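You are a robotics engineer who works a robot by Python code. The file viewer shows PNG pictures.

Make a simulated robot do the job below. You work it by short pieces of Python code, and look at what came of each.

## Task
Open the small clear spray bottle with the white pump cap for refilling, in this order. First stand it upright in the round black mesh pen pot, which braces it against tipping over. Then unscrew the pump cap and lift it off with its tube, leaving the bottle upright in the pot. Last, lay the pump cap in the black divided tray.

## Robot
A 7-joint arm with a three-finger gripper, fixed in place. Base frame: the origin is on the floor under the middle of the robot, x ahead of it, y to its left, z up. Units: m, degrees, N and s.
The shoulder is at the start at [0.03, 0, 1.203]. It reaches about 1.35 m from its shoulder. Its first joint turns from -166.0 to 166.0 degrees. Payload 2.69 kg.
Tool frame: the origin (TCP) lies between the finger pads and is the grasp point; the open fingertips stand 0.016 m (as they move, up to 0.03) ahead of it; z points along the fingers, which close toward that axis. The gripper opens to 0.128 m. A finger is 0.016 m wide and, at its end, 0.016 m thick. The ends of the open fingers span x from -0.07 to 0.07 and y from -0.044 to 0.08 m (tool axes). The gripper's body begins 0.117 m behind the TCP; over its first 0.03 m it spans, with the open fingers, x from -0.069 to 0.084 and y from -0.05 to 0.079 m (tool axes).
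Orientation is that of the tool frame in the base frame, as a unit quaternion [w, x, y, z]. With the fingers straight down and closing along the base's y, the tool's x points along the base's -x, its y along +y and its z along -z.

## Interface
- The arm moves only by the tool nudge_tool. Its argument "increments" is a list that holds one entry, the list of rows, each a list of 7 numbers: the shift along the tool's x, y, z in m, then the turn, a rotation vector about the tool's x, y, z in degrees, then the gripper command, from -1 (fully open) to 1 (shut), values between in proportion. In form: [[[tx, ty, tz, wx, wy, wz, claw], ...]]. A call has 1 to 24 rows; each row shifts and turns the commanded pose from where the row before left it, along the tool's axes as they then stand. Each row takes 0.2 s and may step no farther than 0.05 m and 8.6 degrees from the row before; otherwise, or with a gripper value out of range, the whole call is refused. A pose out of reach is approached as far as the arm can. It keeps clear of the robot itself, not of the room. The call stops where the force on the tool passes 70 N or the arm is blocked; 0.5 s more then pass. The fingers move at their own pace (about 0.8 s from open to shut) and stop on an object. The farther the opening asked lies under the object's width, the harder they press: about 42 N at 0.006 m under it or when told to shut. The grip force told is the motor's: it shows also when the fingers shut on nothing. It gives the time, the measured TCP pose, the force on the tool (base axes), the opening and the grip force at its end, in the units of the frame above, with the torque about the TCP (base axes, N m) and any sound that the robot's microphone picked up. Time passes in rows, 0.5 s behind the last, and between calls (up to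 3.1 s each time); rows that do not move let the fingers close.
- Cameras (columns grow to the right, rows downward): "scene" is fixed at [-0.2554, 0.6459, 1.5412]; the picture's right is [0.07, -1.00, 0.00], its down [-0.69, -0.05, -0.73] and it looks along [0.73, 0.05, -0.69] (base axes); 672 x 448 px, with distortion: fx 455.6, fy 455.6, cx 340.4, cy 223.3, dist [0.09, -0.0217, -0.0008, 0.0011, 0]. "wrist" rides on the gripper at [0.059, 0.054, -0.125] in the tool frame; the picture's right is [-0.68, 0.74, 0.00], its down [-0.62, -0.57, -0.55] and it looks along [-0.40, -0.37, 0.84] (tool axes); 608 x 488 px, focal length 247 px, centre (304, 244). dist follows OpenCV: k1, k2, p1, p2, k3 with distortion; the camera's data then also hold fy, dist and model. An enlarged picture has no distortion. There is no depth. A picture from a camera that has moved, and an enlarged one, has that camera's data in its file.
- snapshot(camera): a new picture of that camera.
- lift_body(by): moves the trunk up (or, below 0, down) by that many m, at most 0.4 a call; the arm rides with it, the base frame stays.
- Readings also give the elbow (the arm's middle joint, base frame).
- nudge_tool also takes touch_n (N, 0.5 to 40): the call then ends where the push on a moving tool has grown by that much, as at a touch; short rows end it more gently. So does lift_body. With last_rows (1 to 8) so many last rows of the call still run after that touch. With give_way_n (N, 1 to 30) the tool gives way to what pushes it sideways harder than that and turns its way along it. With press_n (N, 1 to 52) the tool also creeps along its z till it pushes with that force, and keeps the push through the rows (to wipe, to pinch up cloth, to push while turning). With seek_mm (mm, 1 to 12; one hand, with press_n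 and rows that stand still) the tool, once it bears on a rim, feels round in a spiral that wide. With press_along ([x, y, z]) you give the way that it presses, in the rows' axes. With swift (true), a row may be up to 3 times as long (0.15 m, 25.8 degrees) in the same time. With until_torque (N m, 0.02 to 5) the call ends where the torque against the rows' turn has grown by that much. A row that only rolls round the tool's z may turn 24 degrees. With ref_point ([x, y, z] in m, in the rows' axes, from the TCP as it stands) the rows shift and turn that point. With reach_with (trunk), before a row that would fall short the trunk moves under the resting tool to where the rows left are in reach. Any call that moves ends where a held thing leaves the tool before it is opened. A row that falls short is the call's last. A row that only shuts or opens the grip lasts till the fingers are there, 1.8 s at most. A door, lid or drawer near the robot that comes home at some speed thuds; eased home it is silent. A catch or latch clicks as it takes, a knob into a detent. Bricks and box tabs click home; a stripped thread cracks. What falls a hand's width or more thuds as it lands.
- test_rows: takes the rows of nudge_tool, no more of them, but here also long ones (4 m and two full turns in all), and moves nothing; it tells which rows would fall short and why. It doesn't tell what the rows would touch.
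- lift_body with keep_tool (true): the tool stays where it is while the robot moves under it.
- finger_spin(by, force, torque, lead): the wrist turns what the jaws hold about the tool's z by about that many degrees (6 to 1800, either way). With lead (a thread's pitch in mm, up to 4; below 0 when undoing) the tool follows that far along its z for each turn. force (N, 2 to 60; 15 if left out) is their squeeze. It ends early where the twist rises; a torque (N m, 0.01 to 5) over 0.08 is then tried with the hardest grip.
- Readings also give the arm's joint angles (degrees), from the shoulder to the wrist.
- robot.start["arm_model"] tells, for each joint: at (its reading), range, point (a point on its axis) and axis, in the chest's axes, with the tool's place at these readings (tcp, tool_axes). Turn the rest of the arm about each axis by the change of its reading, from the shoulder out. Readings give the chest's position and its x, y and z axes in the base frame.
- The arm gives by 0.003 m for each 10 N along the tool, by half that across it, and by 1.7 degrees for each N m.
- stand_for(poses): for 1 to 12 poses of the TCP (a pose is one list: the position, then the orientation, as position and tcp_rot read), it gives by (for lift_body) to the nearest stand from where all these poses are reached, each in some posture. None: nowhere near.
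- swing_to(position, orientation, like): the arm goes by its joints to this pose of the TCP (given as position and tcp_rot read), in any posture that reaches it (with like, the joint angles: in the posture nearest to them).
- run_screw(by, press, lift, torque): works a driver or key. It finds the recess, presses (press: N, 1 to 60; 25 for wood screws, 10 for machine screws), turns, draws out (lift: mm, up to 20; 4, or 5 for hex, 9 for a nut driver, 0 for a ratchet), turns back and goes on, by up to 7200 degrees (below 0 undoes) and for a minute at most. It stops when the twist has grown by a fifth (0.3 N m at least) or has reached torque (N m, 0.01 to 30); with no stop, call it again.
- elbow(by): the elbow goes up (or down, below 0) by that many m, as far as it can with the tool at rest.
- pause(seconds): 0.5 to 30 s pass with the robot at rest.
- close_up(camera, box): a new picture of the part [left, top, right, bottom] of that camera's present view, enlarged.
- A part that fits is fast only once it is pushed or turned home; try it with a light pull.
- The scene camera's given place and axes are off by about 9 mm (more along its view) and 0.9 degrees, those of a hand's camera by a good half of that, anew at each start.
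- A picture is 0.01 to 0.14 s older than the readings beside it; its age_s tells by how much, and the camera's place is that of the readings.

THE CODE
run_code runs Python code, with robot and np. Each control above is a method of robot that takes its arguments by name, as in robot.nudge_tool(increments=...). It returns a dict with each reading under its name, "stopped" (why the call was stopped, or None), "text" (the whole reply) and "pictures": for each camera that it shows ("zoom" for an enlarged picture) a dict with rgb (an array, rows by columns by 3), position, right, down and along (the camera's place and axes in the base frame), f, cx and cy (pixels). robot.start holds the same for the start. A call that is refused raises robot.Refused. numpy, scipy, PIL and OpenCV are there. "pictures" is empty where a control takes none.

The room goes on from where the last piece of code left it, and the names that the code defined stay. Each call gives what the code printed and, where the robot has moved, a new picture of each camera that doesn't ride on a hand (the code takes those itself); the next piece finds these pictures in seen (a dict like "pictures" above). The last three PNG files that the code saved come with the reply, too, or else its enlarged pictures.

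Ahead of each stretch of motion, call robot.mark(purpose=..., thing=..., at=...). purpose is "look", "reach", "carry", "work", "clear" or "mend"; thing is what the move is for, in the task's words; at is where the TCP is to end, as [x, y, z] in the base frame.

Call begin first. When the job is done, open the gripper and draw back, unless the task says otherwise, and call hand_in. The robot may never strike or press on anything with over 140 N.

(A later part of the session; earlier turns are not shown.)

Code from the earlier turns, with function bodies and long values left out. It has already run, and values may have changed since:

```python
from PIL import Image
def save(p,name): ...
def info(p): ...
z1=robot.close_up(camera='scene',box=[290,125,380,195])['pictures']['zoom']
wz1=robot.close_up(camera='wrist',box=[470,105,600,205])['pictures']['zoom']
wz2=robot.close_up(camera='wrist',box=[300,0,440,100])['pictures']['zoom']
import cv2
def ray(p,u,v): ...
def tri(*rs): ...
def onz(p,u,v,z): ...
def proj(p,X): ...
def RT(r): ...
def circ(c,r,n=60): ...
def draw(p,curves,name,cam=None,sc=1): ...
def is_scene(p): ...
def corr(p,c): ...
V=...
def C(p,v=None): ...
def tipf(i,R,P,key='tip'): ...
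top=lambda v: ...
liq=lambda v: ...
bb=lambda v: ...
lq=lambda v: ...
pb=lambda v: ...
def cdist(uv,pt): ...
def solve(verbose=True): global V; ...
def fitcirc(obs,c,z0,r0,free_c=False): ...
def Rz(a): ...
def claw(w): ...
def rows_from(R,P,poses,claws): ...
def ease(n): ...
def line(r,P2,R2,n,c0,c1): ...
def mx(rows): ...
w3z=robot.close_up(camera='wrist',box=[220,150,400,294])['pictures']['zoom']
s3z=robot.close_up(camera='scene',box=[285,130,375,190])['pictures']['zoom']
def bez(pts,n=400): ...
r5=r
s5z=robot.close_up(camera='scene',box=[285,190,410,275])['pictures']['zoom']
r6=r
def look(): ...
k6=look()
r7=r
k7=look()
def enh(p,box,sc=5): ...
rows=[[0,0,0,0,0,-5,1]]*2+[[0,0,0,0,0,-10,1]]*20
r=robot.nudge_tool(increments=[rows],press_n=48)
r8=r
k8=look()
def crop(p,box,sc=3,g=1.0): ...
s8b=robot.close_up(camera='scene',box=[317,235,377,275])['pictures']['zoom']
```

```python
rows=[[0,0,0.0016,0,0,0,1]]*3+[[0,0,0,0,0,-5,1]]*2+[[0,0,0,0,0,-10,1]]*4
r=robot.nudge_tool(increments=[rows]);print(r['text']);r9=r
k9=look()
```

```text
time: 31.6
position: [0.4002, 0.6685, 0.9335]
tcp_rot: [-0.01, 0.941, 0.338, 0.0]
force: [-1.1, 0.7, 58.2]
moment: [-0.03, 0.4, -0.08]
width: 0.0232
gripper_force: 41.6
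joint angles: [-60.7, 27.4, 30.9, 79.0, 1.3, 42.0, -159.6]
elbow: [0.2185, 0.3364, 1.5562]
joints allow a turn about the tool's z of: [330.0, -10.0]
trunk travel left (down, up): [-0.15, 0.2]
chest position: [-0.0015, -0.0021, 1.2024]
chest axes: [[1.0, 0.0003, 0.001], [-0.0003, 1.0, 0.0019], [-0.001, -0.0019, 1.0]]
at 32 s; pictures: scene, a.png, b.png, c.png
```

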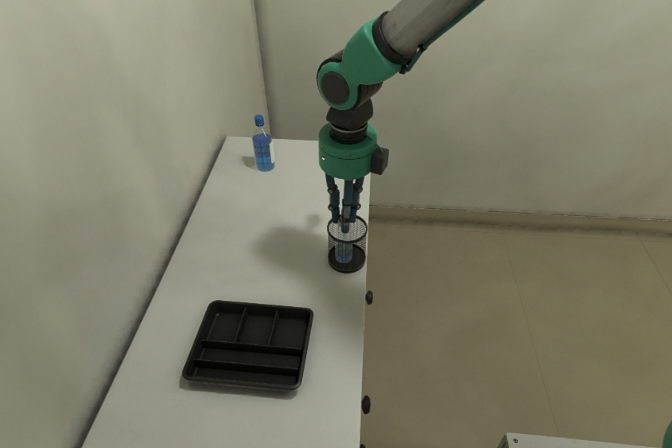

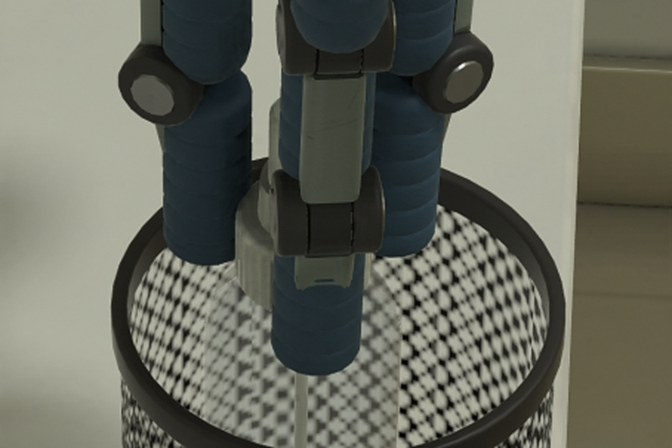

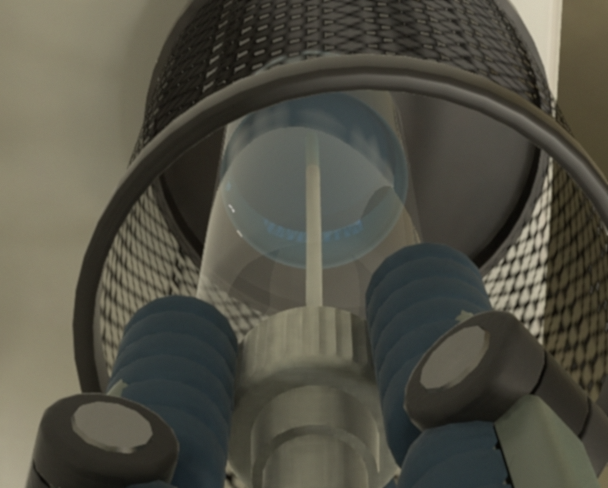

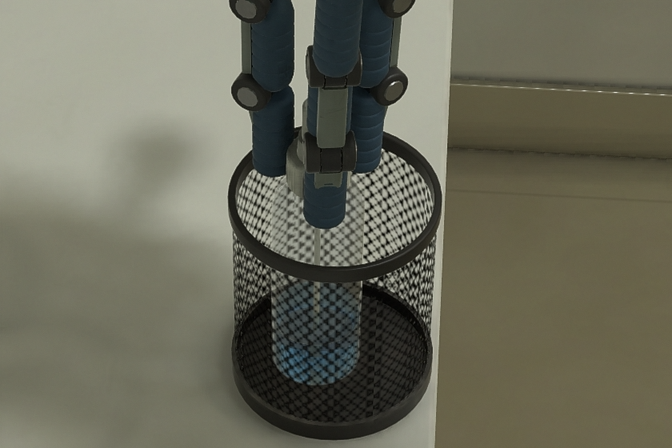

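```python
r=robot.nudge_tool(increments=[[[0,0,0,0,0,0,1]]*5],press_n=1.5);print(r['text']);r10=r
k10=look()
```

```text
time: 33.1
position: [0.3969, 0.6642, 0.9336]
tcp_rot: [-0.003, 0.941, 0.338, -0.002]
force: [-0.3, -0.1, 3.5]
mean force: [-0.18, 1.87, 17.42]
moment: [-0.01, 0.02, 0.01]
width: 0.0232
gripper_force: 42.1
joint angles: [-60.8, 26.7, 31.1, 79.8, 0.6, 42.3, -159.1]
elbow: [0.2175, 0.3316, 1.5592]
joints allow a turn about the tool's z of: [330.0, -10.0]
trunk travel left (down, up): [-0.15, 0.2]
chest position: [0.0006, 0.0006, 1.2028]
chest axes: [[1.0, 0.0003, 0.0], [-0.0003, 1.0, 0.0], [0.0, 0.0, 1.0]]
at 33 s; pictures: scene, a.png, b.png, c.png
```

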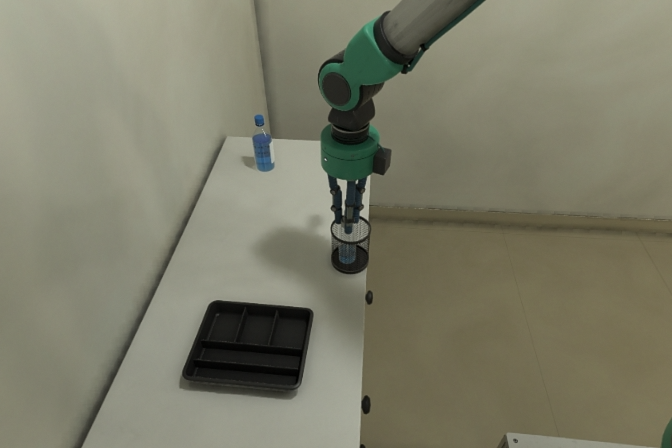

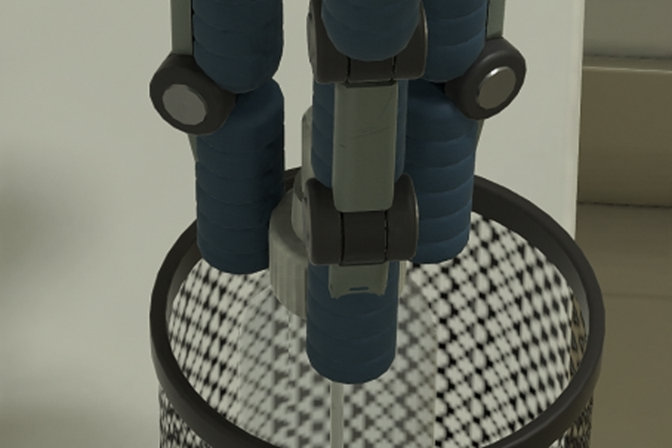

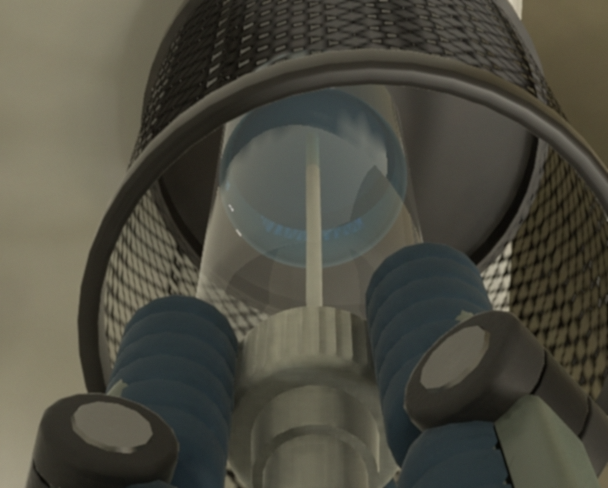

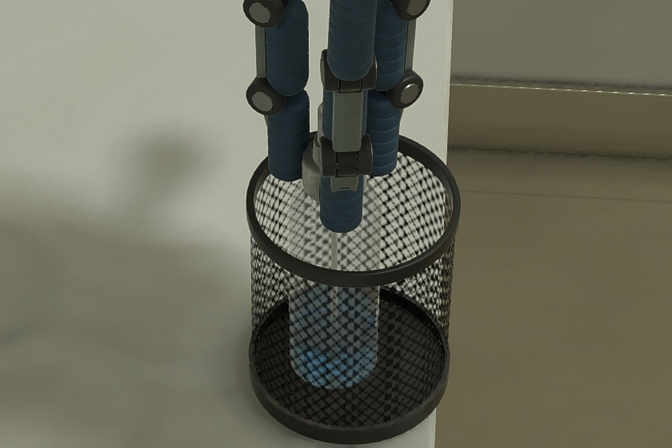

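```python
c=claw(0.036)
rows=[[0,0,-0.0008,0,0,0,c],[0,0,0,0,0,0,c],[0,0,0,0,0,0,c],[0,0,0,0,0,0,c]]+[[0,0,0,0,0,a,c] for a in [15]+[24]*12+[15]]
r=robot.nudge_tool(increments=[rows]);print(r['text']);r11=r
k11=look()
```

```text
time: 37.8
position: [0.3972, 0.6628, 0.9333]
tcp_rot: [-0.003, 0.757, 0.654, -0.002]
force: [-0.8, -0.2, -1.3]
moment: [0.01, -0.01, 0.04]
width: 0.0355
gripper_force: 0.1
joint angles: [-60.9, 26.7, 31.3, 79.5, 0.4, 42.6, 159.0]
elbow: [0.2157, 0.3314, 1.5585]
joints allow a turn about the tool's z of: [10.0, -330.0]
trunk travel left (down, up): [-0.15, 0.2]
chest position: [0.0007, 0.0009, 1.2028]
chest axes: [[1.0, 0.0003, -0.0001], [-0.0003, 1.0, -0.0003], [0.0001, 0.0003, 1.0]]
at 38 s; pictures: scene, a.png, b.png, c.png
```

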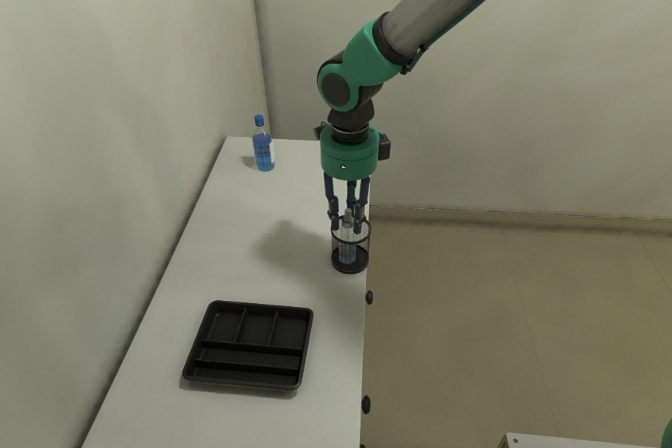

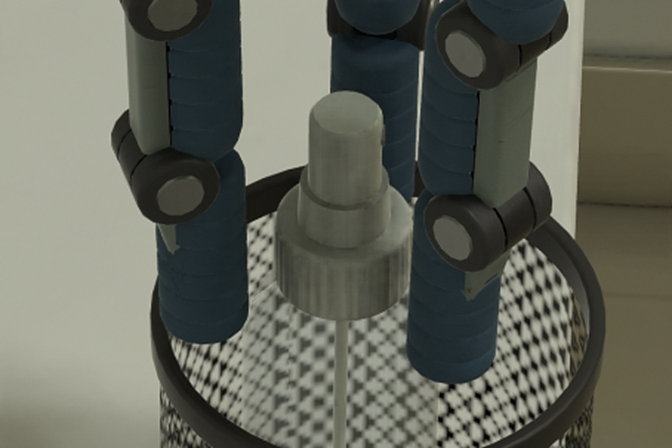

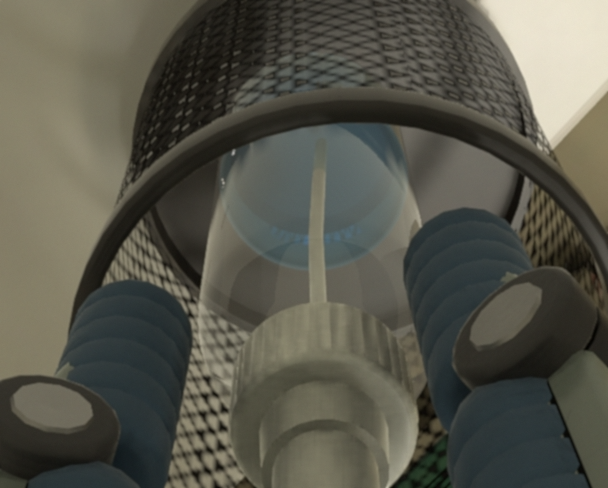

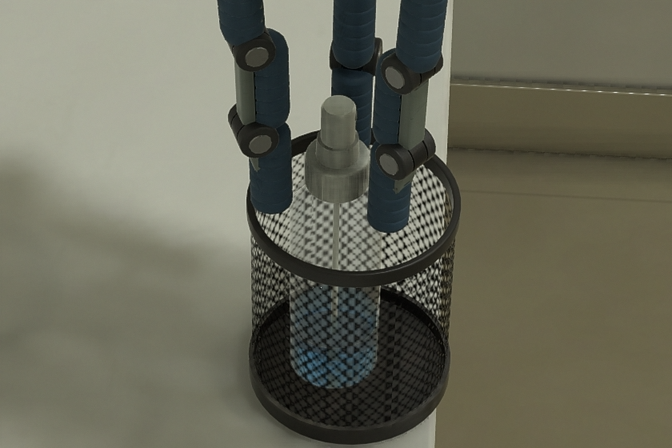

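```python
R11,P11=RT(r11)
# collar's place in the hand: now versus when it was gripped
def intool(p,u,v,r,zt_):
    R,P=RT(r);o,d=ray(C(p),u,v);o=R.T@(o-P);d=R.T@d;return o+d*(zt_-o[2])/d[2]
d=intool(k11[1],322,302,r11,0.030)-intool(k11[1],307,307,r11,0.031);print(d,R11@d)
rows=[[float(d[0]),float(d[1]),-0.0005,0,0,0,claw(0.036)],[0,0,0,0,0,0,1]]
r=robot.nudge_tool(increments=[rows]);print(r['text']);r12=r
k12=look()
sh=list(map(float,R11.T@np.array([0,0.0025,0])))
rows=[sh+[0,0,0,1]]*3
r=robot.nudge_tool(increments=[rows],press_n=5);print(r['text']);r13=r
k13=look()
```

```text
[-0.0004  0.0023 -0.001 ] [ 0.0022 -0.0008  0.001 ]
time: 43.1
position: [0.4005, 0.6622, 0.9326]
tcp_rot: [-0.003, 0.756, 0.654, -0.002]
force: [-0.2, 0.1, -0.3]
moment: [0.01, 0.02, 0.0]
width: 0.0227
gripper_force: 41.4
joint angles: [-60.7, 26.7, 31.2, 79.5, 0.3, 42.7, 158.6]
elbow: [0.2165, 0.3329, 1.5578]
joints allow a turn about the tool's z of: [10.0, -330.0]
trunk travel left (down, up): [-0.15, 0.2]
chest position: [0.0007, 0.0008, 1.2028]
chest axes: [[1.0, 0.0003, -0.0001], [-0.0003, 1.0, -0.0002], [0.0001, 0.0002, 1.0]]
time: 44.8
position: [0.4006, 0.6681, 0.932]
tcp_rot: [0.0, 0.755, 0.656, -0.003]
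force: [0.8, -1.3, 4.8]
moment: [-0.15, -0.02, 0.02]
width: 0.0227
gripper_force: 42.1
joint angles: [-61.0, 27.5, 30.8, 78.6, 0.1, 43.4, 159.1]
elbow: [0.2179, 0.3357, 1.5528]
joints allow a turn about the tool's z of: [10.0, -330.0]
trunk travel left (down, up): [-0.15, 0.2]
chest position: [0.0006, 0.0006, 1.2028]
chest axes: [[1.0, 0.0003, 0.0], [-0.0003, 1.0, 0.0001], [0.0, -0.0001, 1.0]]
at 45 s; pictures: scene, a.png, b.png, c.png
```

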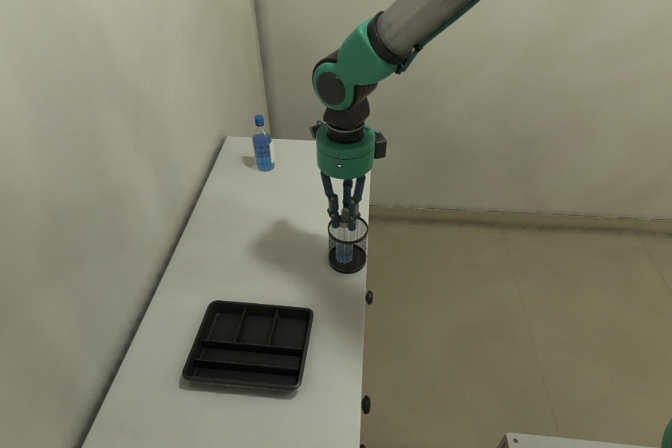

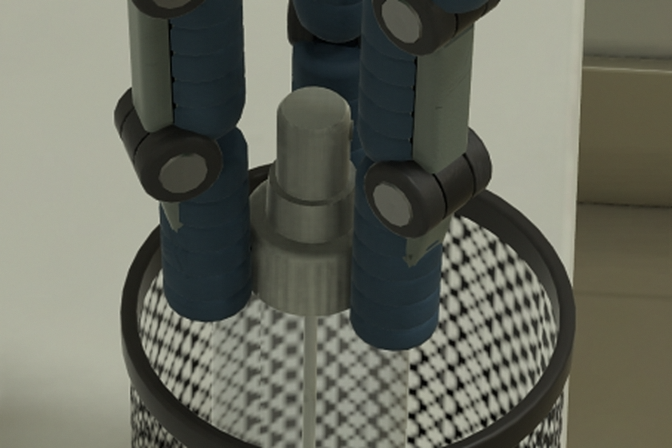

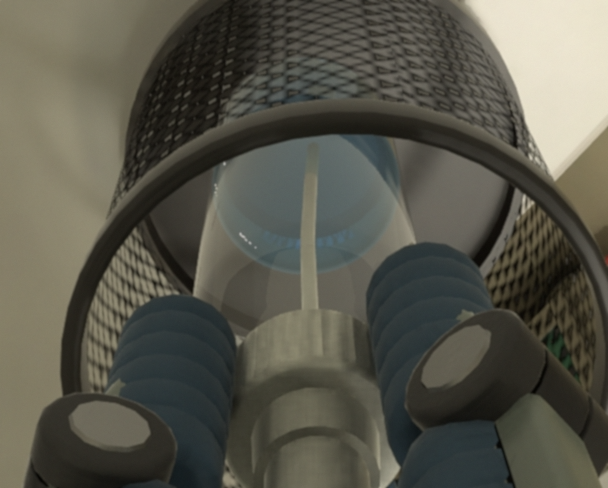

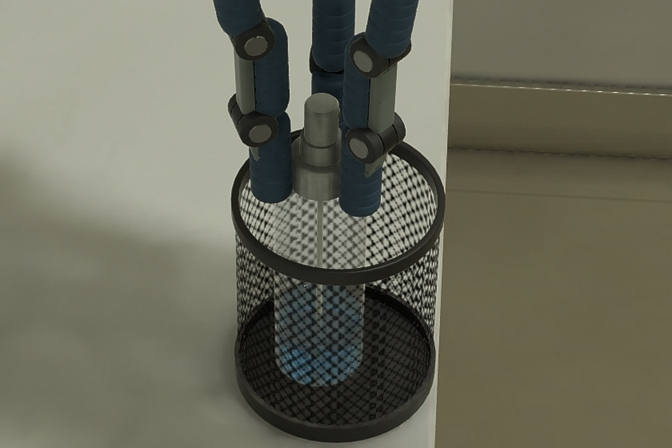

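```python
rows=[[0,0,0,0,0,0,1]]*3+[[0,0,0,0,0,-a,1] for a in [6,12]+[16]*18+[10]]
r=robot.nudge_tool(increments=[rows],press_n=25);print(r['text']);r14=r
k14=look()
```

```text
time: 52.7
position: [0.4004, 0.672, 0.935]
tcp_rot: [-0.004, 0.947, 0.321, -0.002]
force: [-3.3, -1.5, 22.3]
moment: [0.08, 0.33, 0.0]
width: 0.0231
gripper_force: 41.5
joint angles: [-60.9, 27.5, 30.9, 78.3, 0.8, 43.3, -157.1]
elbow: [0.2179, 0.3357, 1.5528]
joints allow a turn about the tool's z of: [320.0, -10.0]
trunk travel left (down, up): [-0.15, 0.2]
chest position: [0.0004, -0.0005, 1.203]
chest axes: [[1.0, 0.0003, 0.0007], [-0.0003, 1.0, 0.0008], [-0.0007, -0.0008, 1.0]]
at 53 s; pictures: scene, a.png, b.png, c.png
```

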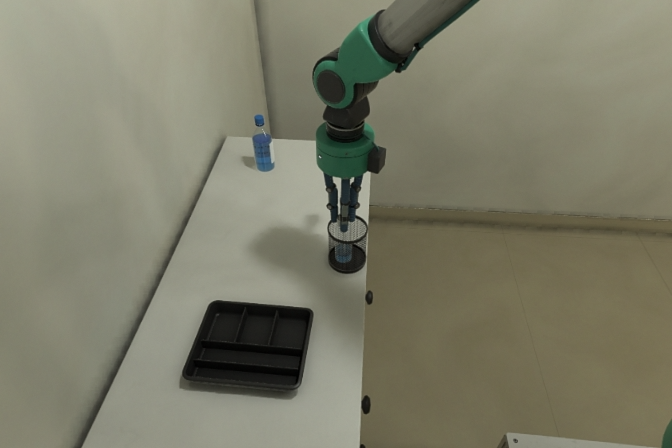

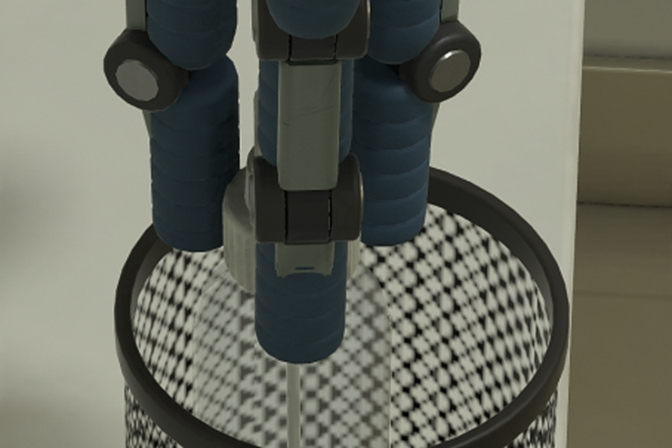

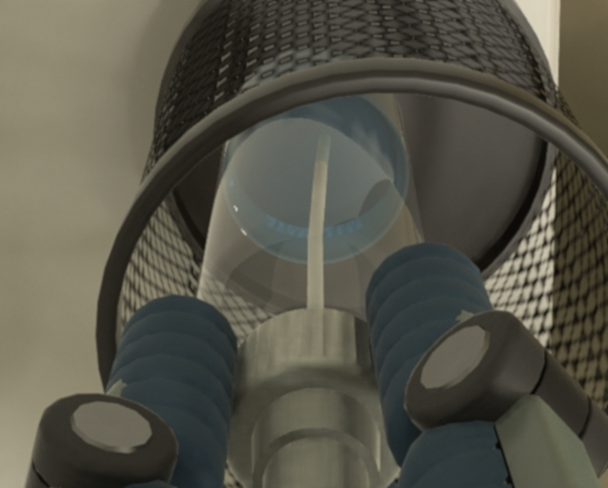

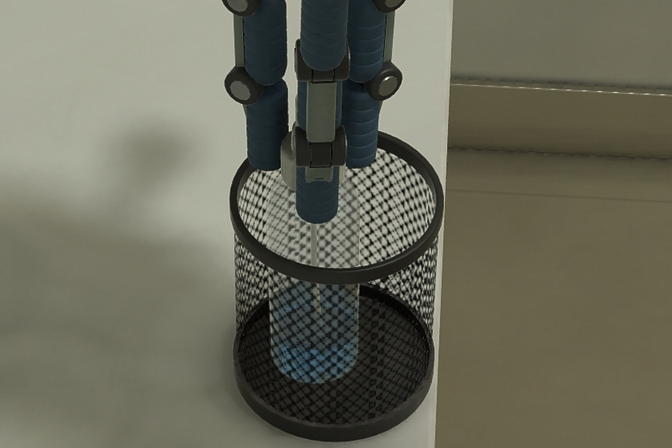

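```python
R14,P14=RT(r14)
robot.mark(purpose='work',thing='pump cap',at=[0.400,0.671,0.941])
rows=[list(map(float,R14.T@np.array([-0.0002,0.0003,0.0036])))+[0,0,0,1]]*4
r=robot.nudge_tool(increments=[rows]);print(r['text']);r15=r
k15=look()
```

```text
time: 53.9
position: [0.3988, 0.6715, 0.9355]
tcp_rot: [0.002, 0.947, 0.322, 0.001]
force: [0.3, -0.8, -0.7]
moment: [-0.01, 0.0, -0.03]
width: 0.0231
gripper_force: 41.9
joint angles: [-61.2, 27.2, 30.9, 78.6, -0.3, 43.3, -156.0]
elbow: [0.2149, 0.3358, 1.5544]
joints allow a turn about the tool's z of: [320.0, -10.0]
trunk travel left (down, up): [-0.15, 0.2]
chest position: [0.0003, 0.0008, 1.2031]
chest axes: [[1.0, 0.0003, 0.0], [-0.0003, 1.0, -0.0002], [0.0, 0.0002, 1.0]]
at 54 s; pictures: scene, a.png, b.png, c.png
```

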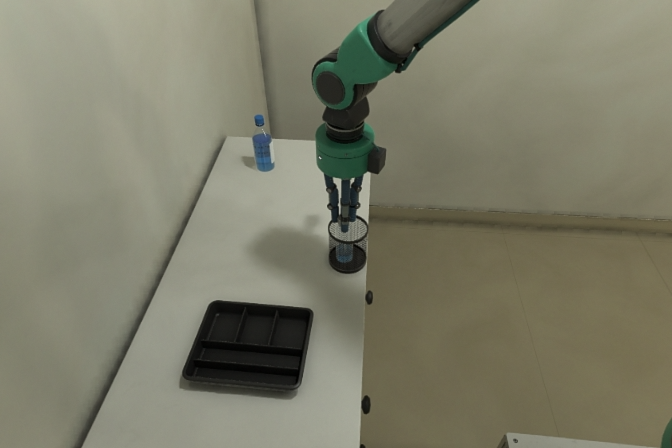

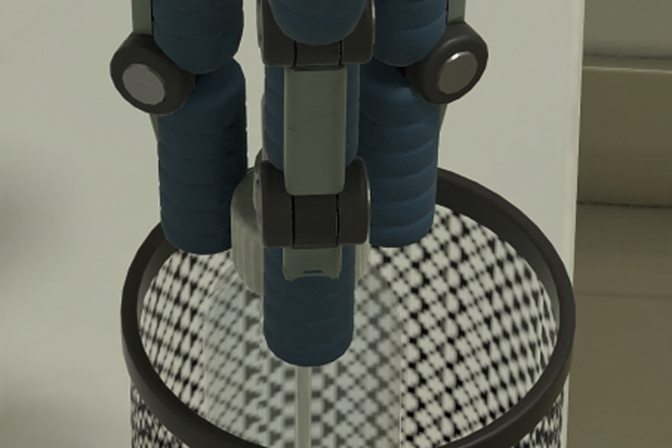

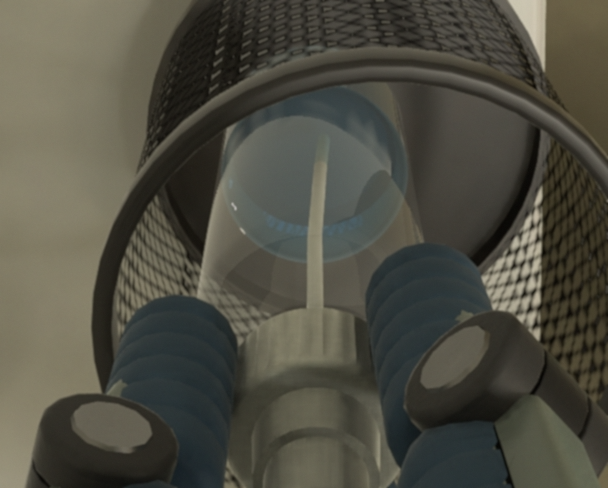

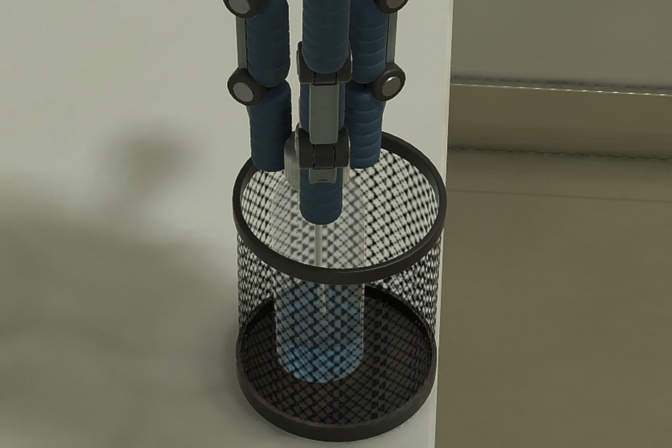

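```python
r=robot.nudge_tool(increments=[[[0,0,-0.003,0,0,0,1]]*2]);print(r['text']);r16=r
k16=look()
```

```text
time: 54.6
position: [0.3991, 0.6718, 0.9422]
tcp_rot: [0.002, 0.947, 0.322, 0.001]
force: [0.5, -0.4, -0.3]
moment: [-0.02, 0.02, 0.02]
width: 0.0231
gripper_force: 41.9
joint angles: [-61.3, 26.8, 30.8, 78.7, -0.3, 43.7, -156.0]
elbow: [0.2133, 0.3341, 1.5611]
joints allow a turn about the tool's z of: [320.0, -10.0]
trunk travel left (down, up): [-0.15, 0.2]
chest position: [0.0003, 0.0007, 1.2032]
chest axes: [[1.0, 0.0003, -0.0001], [-0.0003, 1.0, -0.0001], [0.0001, 0.0001, 1.0]]
at 55 s; pictures: scene, a.png, b.png, c.png
```

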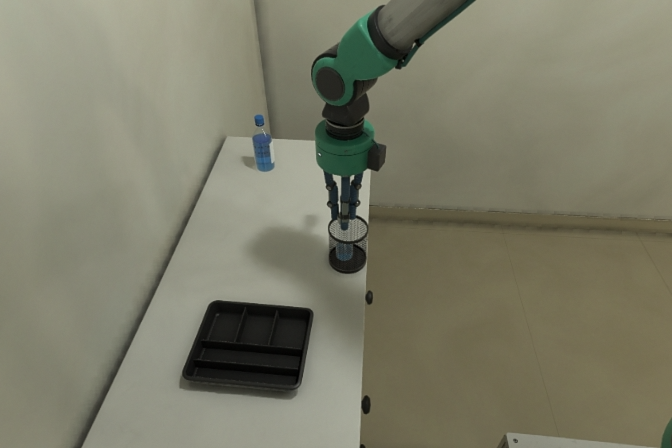

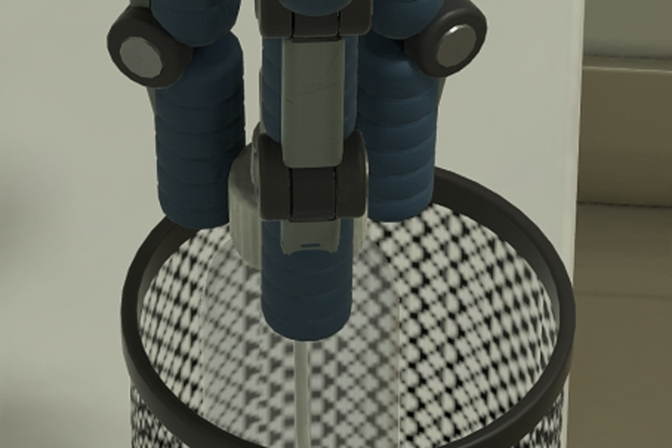

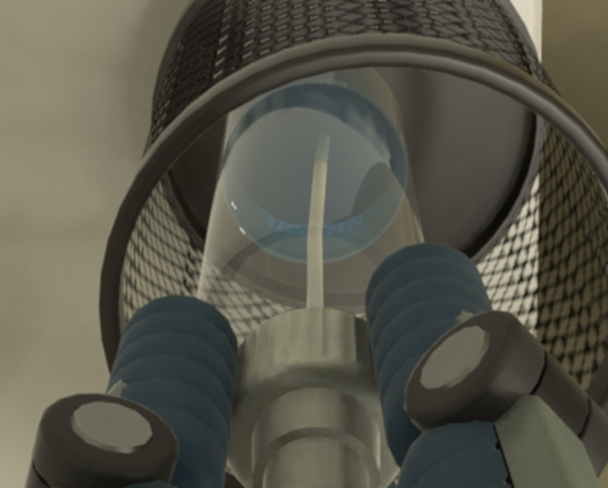

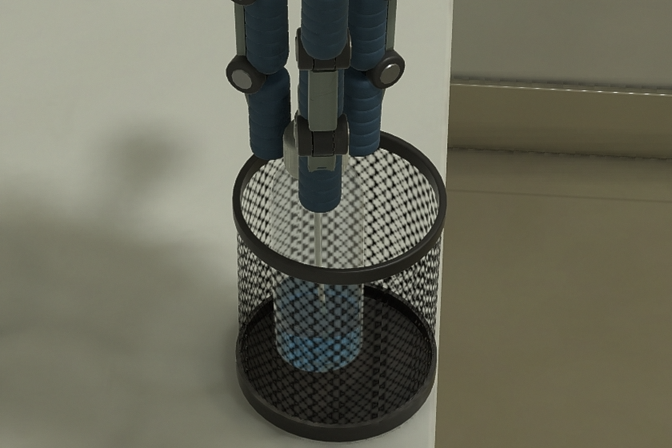

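```python
robot.mark(purpose='work',thing='pump cap',at=[0.399,0.6715,0.935])
c=claw(0.036)
rows=[[0,0,0.004,0,0,0,1],[0,0,0.003,0,0,0,1],[0,0,0,0,0,0,1],[0,0,0,0,0,0,c]]+[[0,0,0,0,0,a,c] for a in [14]+[24]*12+[14]]
r=robot.nudge_tool(increments=[rows]);print(r['text']);r17=r
k17=look()
```

```text
time: 59.2
position: [0.398, 0.6711, 0.9351]
tcp_rot: [-0.002, 0.758, 0.652, 0.0]
force: [-0.5, 0.0, -0.1]
moment: [0.02, 0.0, -0.05]
width: 0.0367
gripper_force: 0.1
joint angles: [-61.2, 27.1, 31.1, 78.4, 0.2, 43.4, 159.6]
elbow: [0.216, 0.3384, 1.5542]
joints allow a turn about the tool's z of: [10.0, -330.0]
trunk travel left (down, up): [-0.15, 0.2]
chest position: [0.0002, 0.0007, 1.2032]
chest axes: [[1.0, 0.0003, 0.0], [-0.0003, 1.0, -0.0002], [0.0, 0.0002, 1.0]]
at 59 s; pictures: scene, a.png, b.png, c.png
```

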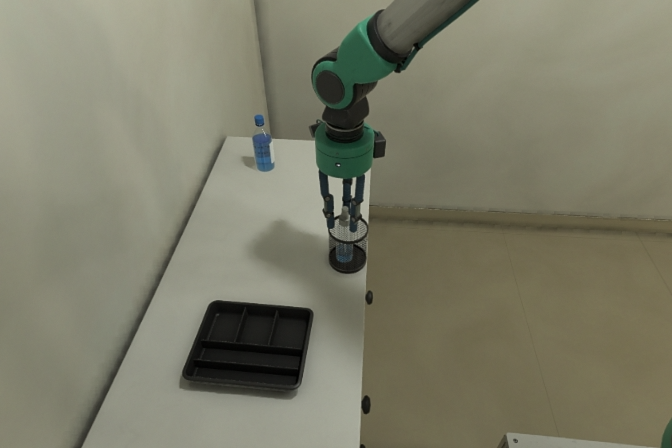

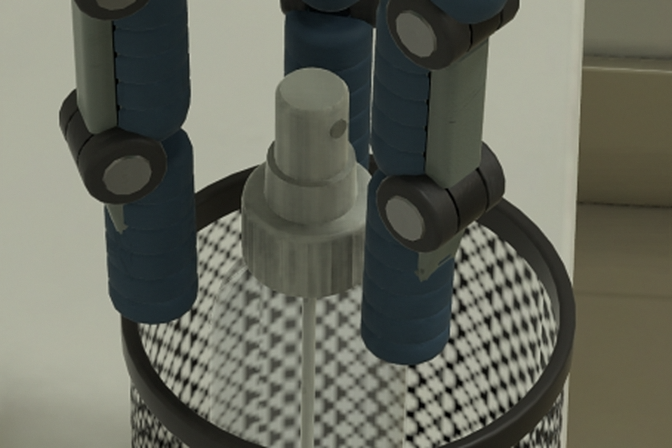

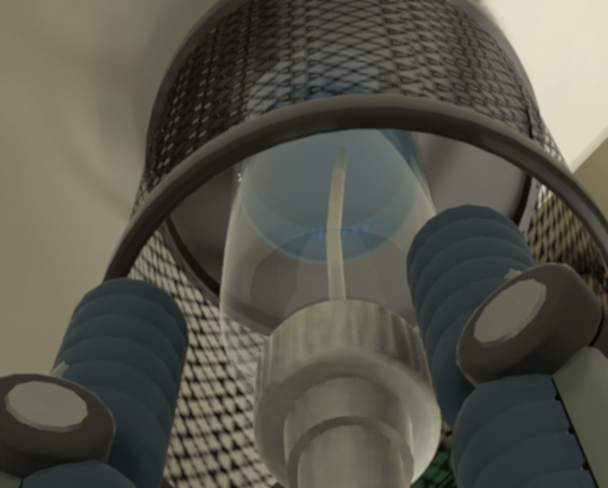

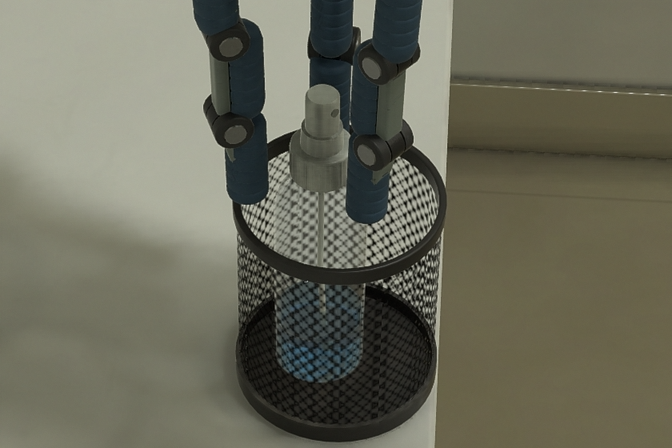

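```python
R17,P17=RT(r17)
d=intool(k17[1],344,299,r17,0.030)-intool(k17[1],307,309,r17,0.030);print(d,R17@d)
rows=[[float(d[0]),float(d[1]),-0.0003,0,0,0,claw(0.036)],[0,0,0,0,0,0,1]]
r=robot.nudge_tool(increments=[rows]);print(r['text']);r18=r
if 0.021<r['width']<0.025:
    rows=[[0,0,0,0,0,0,1]]*2+[[0,0,0,0,0,-a,1] for a in [6,12]+[16]*18+[10]]
    r=robot.nudge_tool(increments=[rows],press_n=10);print(r['text']);r19=r
k19=look()
```

```text
[-0.0022  0.0046  0.    ] [ 0.0042 -0.0029 -0.    ]
time: 64.5
position: [0.4017, 0.6687, 0.9362]
tcp_rot: [-0.002, 0.758, 0.652, 0.0]
force: [-1.4, -0.7, -1.1]
moment: [-0.03, 0.02, -0.01]
width: 0.0232
gripper_force: 41.8
joint angles: [-60.8, 27.1, 31.1, 78.4, 0.2, 43.4, 159.2]
elbow: [0.2159, 0.3355, 1.5559]
joints allow a turn about the tool's z of: [10.0, -330.0]
trunk travel left (down, up): [-0.15, 0.2]
chest position: [0.0003, 0.0007, 1.2032]
chest axes: [[1.0, 0.0003, -0.0001], [-0.0003, 1.0, -0.0002], [0.0001, 0.0002, 1.0]]
time: 69.7
position: [0.4029, 0.6694, 0.9368]
tcp_rot: [0.0, 0.947, 0.32, 0.001]
force: [0.7, -1.9, 9.8]
moment: [-0.12, 0.09, -0.03]
width: 0.0232
gripper_force: 41.4
joint angles: [-60.9, 27.1, 31.2, 78.2, -0.2, 43.4, -156.4]
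elbow: [0.2173, 0.3355, 1.5559]
joints allow a turn about the tool's z of: [330.0, -10.0]
trunk travel left (down, up): [-0.15, 0.2]
chest position: [0.0001, 0.0003, 1.2032]
chest axes: [[1.0, 0.0003, 0.0001], [-0.0003, 1.0, 0.0002], [-0.0001, -0.0002, 1.0]]
at 70 s; pictures: scene, a.png, b.png, c.png
```

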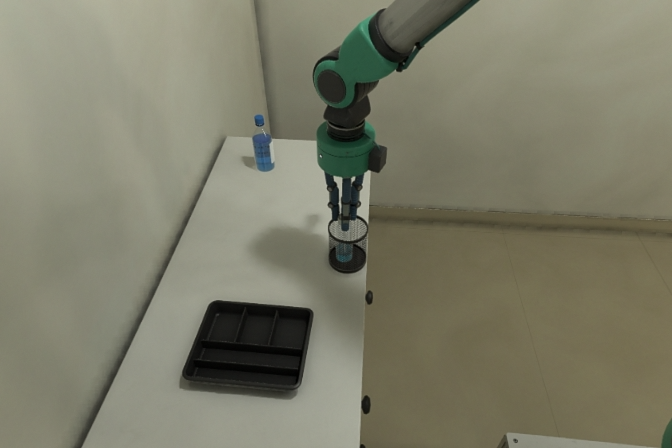

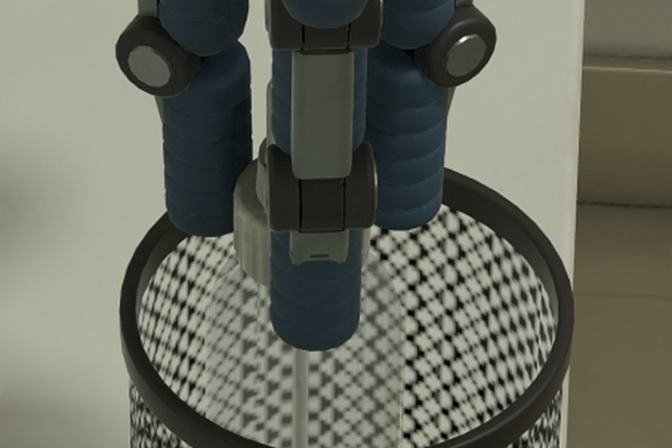

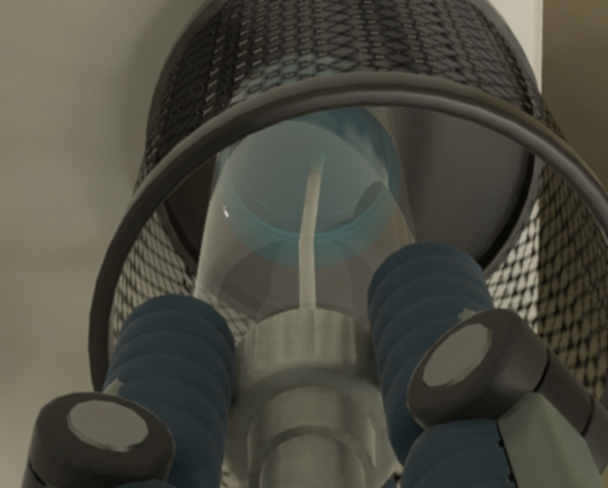

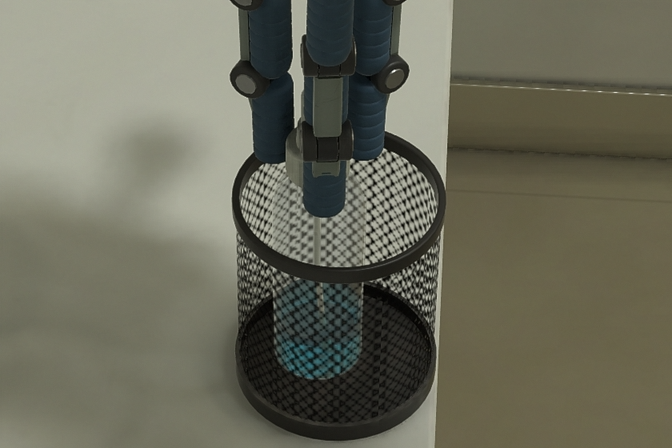

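```python
robot.mark(purpose='work',thing='pump cap',at=[0.402,0.669,1.05])
r=robot.nudge_tool(increments=[[[0,0,-0.003,0,0,0,1]]*5]);print(r['text']);r20=r
k20=look()
```

```text
time: 71.4
position: [0.4022, 0.6685, 0.9467]
tcp_rot: [0.0, 0.947, 0.322, 0.002]
force: [-0.4, 0.4, 0.0]
moment: [0.0, 0.0, -0.02]
width: 0.0232
gripper_force: 41.7
joint angles: [-60.9, 26.3, 31.0, 78.6, -0.3, 43.9, -156.5]
elbow: [0.2149, 0.3303, 1.5618]
joints allow a turn about the tool's z of: [330.0, -10.0]
trunk travel left (down, up): [-0.15, 0.2]
chest position: [0.0002, 0.0008, 1.2032]
chest axes: [[1.0, 0.0003, 0.0], [-0.0003, 1.0, -0.0002], [0.0, 0.0002, 1.0]]
at 72 s; pictures: scene, a.png, b.png, c.png
```

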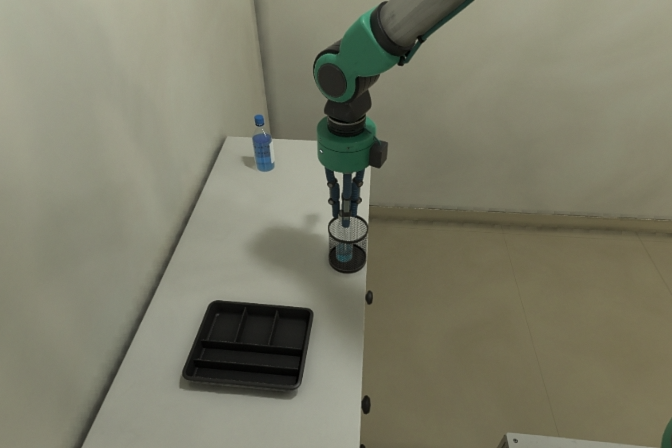

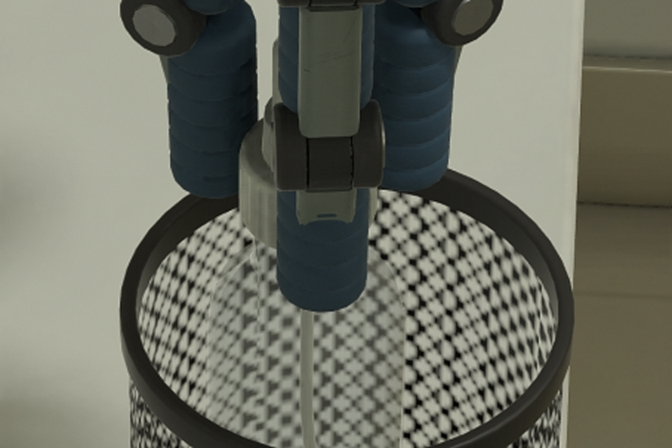

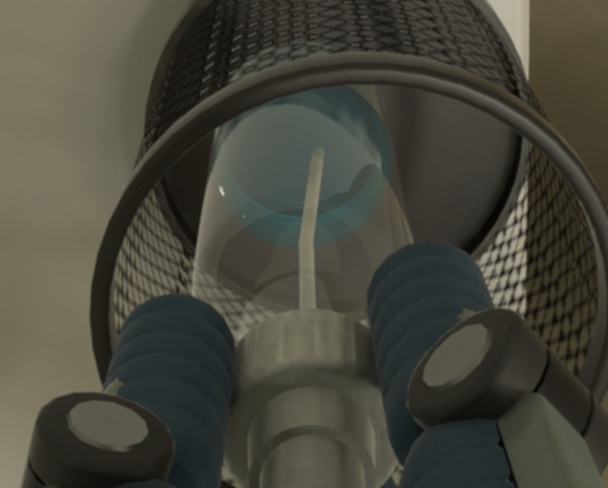

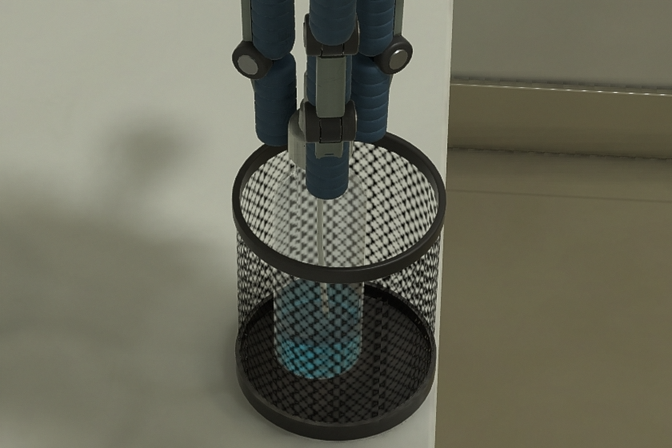

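```python
tp,e=tri(ray(C(s3z),328,402),ray(C(w3z),286,97));print(tp,e,tp-np.r_[0.652,0.7205,0.8983])
tp2,e=tri(ray(C(z1),300,378),ray(C(wz1),132,178));print(tp2,e,tp2-np.r_[V['b'],0.8983])
print('at liquid',tri(ray(C(z1),305,331),ray(C(wz1),156,191))[0]-np.r_[V['b'],0.8983])
a=robot.close_up(camera='scene',box=[310,218,385,268])['pictures']['zoom'];s20=a
Image.fromarray(crop(a,[150,0,520,448],3,0.8)).save('a.png')
Image.fromarray(enh(k20[1],[170,60,440,340],4)).save('b.png')
```

```text
[0.6503 0.7236 0.7997] [np.float64(0.0019254973058796226), np.float64(0.0019254973058795226)] [-0.0017  0.0031 -0.0986]
[0.6586 0.7269 0.7936] [np.float64(0.0024746193748524502), np.float64(0.0024746193748521874)] [ 0.0073  0.0062 -0.1047]
at liquid [-0.      0.0013 -0.0771]
at 74 s; pictures: a.png, b.png
```

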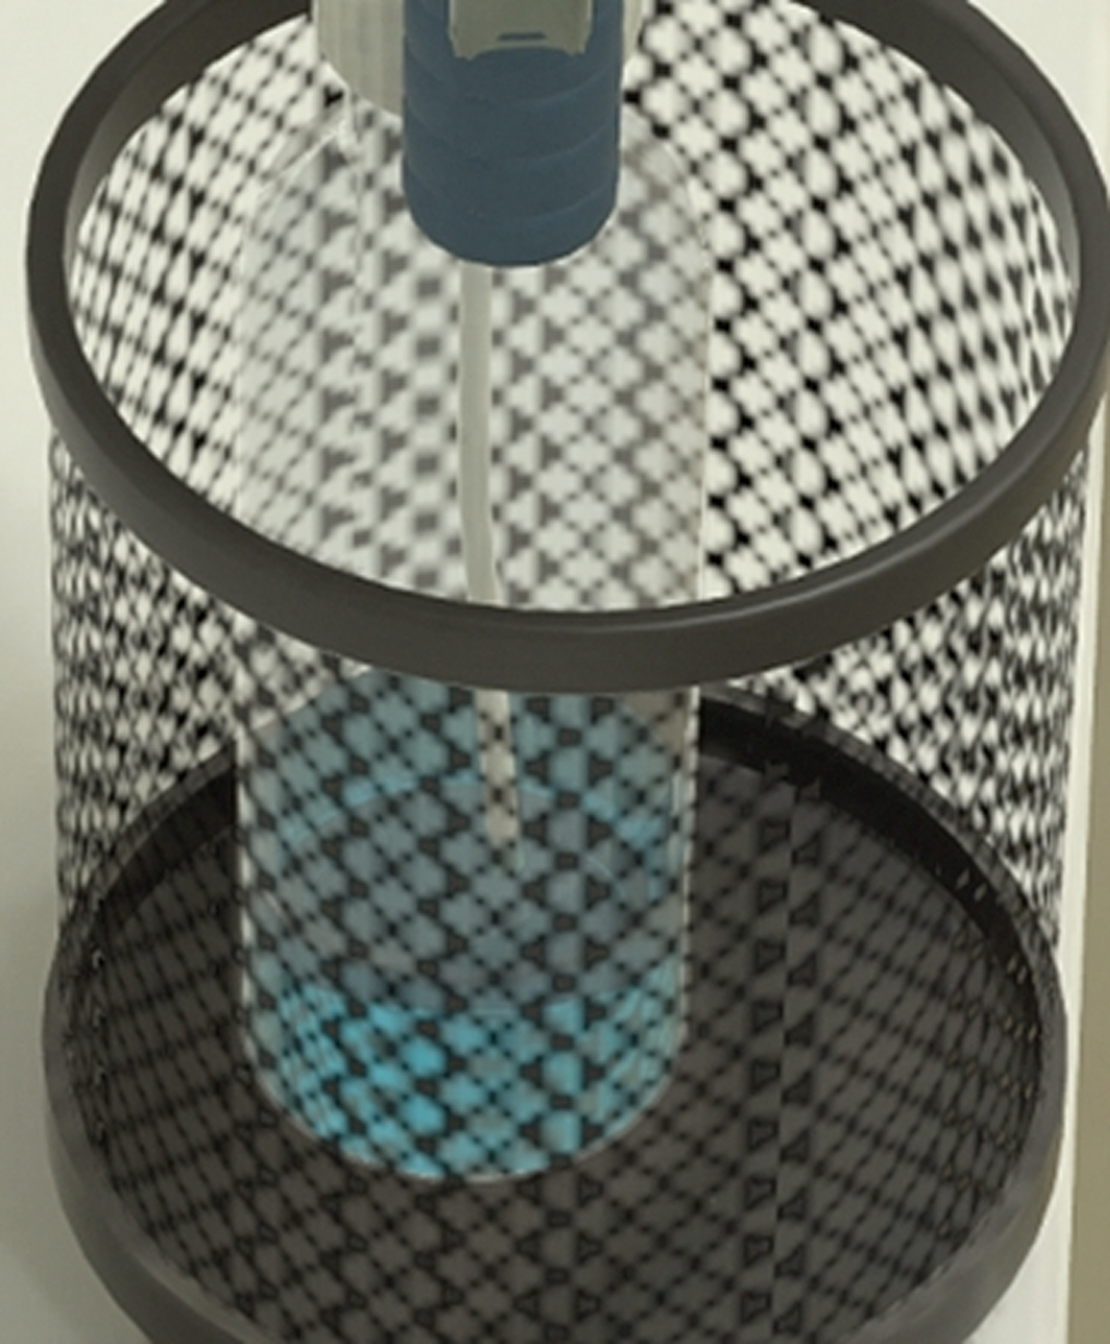

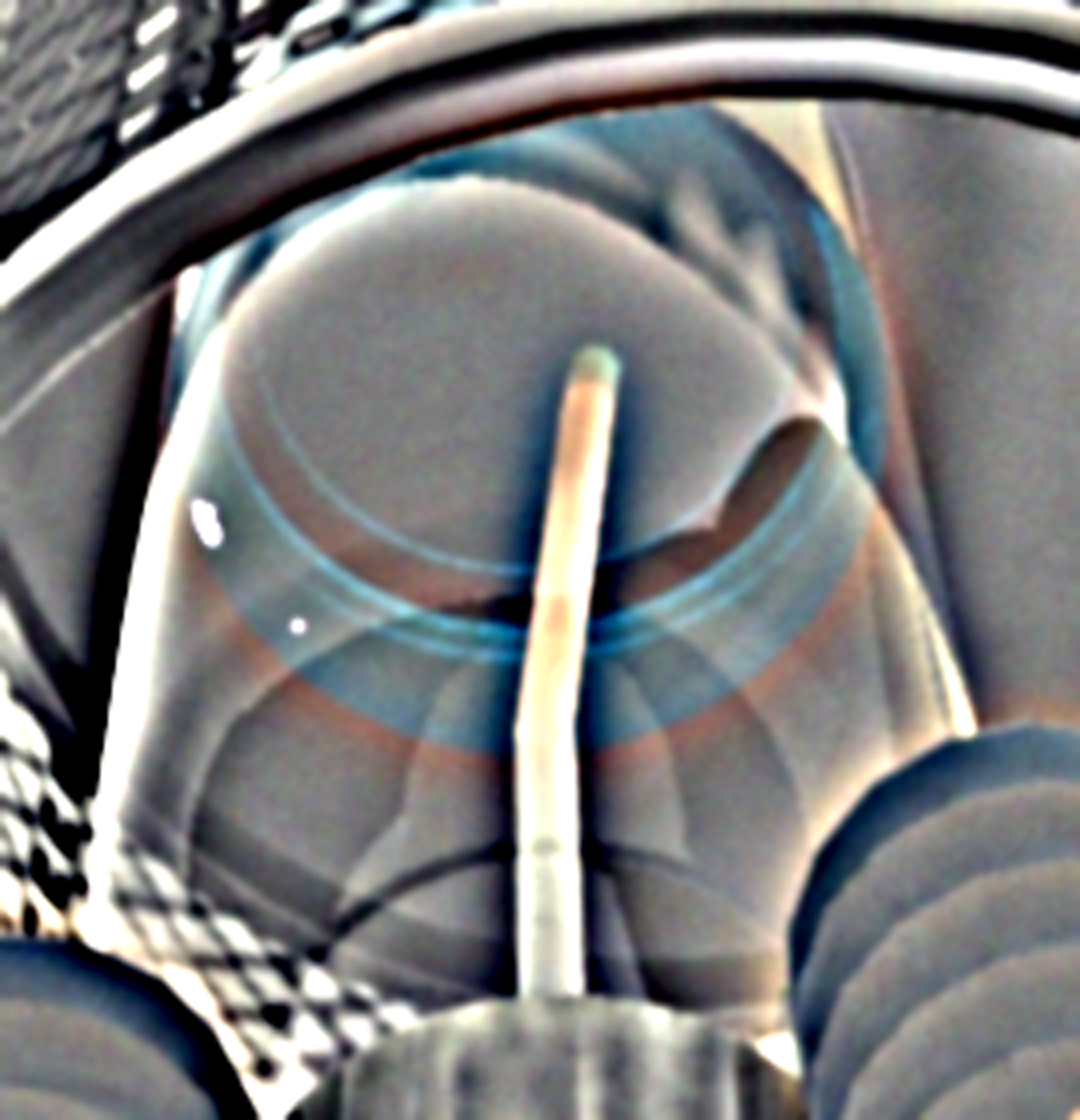

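```python
R20,P20=RT(r20)
s=ease(10)
poses=[(R20,P20+np.array([0,0.003*np.clip((k-0.3)/0.5,0,1),0.118*k])) for k in s]
rows=rows_from(R20,P20,poses,[1]*10)
r=robot.nudge_tool(increments=[rows]);print(r['text']);r21=r
s21=robot.close_up(camera='scene',box=[260,160,435,277])['pictures']['zoom'];Image.fromarray(crop(s21,[180,0,500,448],2,0.9)).save('a.png')
w21z=robot.close_up(camera='wrist',box=[245,130,365,226])['pictures']['zoom'];save(w21z,'b.png')
w21=robot.snapshot(camera='wrist')['pictures']['wrist'];save(w21,'c.png')
```

```text
time: 78.1
position: [0.403, 0.6725, 1.0643]
tcp_rot: [0.0, 0.947, 0.322, 0.002]
force: [1.0, -0.5, 0.8]
moment: [-0.01, 0.05, 0.02]
width: 0.0232
gripper_force: 42.1
joint angles: [-61.0, 20.9, 26.9, 78.8, -0.2, 53.2, -156.5]
elbow: [0.192, 0.2903, 1.6085]
joints allow a turn about the tool's z of: [330.0, -10.0]
trunk travel left (down, up): [-0.15, 0.2]
chest position: [0.0003, 0.0007, 1.2033]
chest axes: [[1.0, 0.0003, -0.0001], [-0.0003, 1.0, -0.0001], [0.0001, 0.0001, 1.0]]
at 79 s; pictures: scene, a.png, b.png, c.png
```

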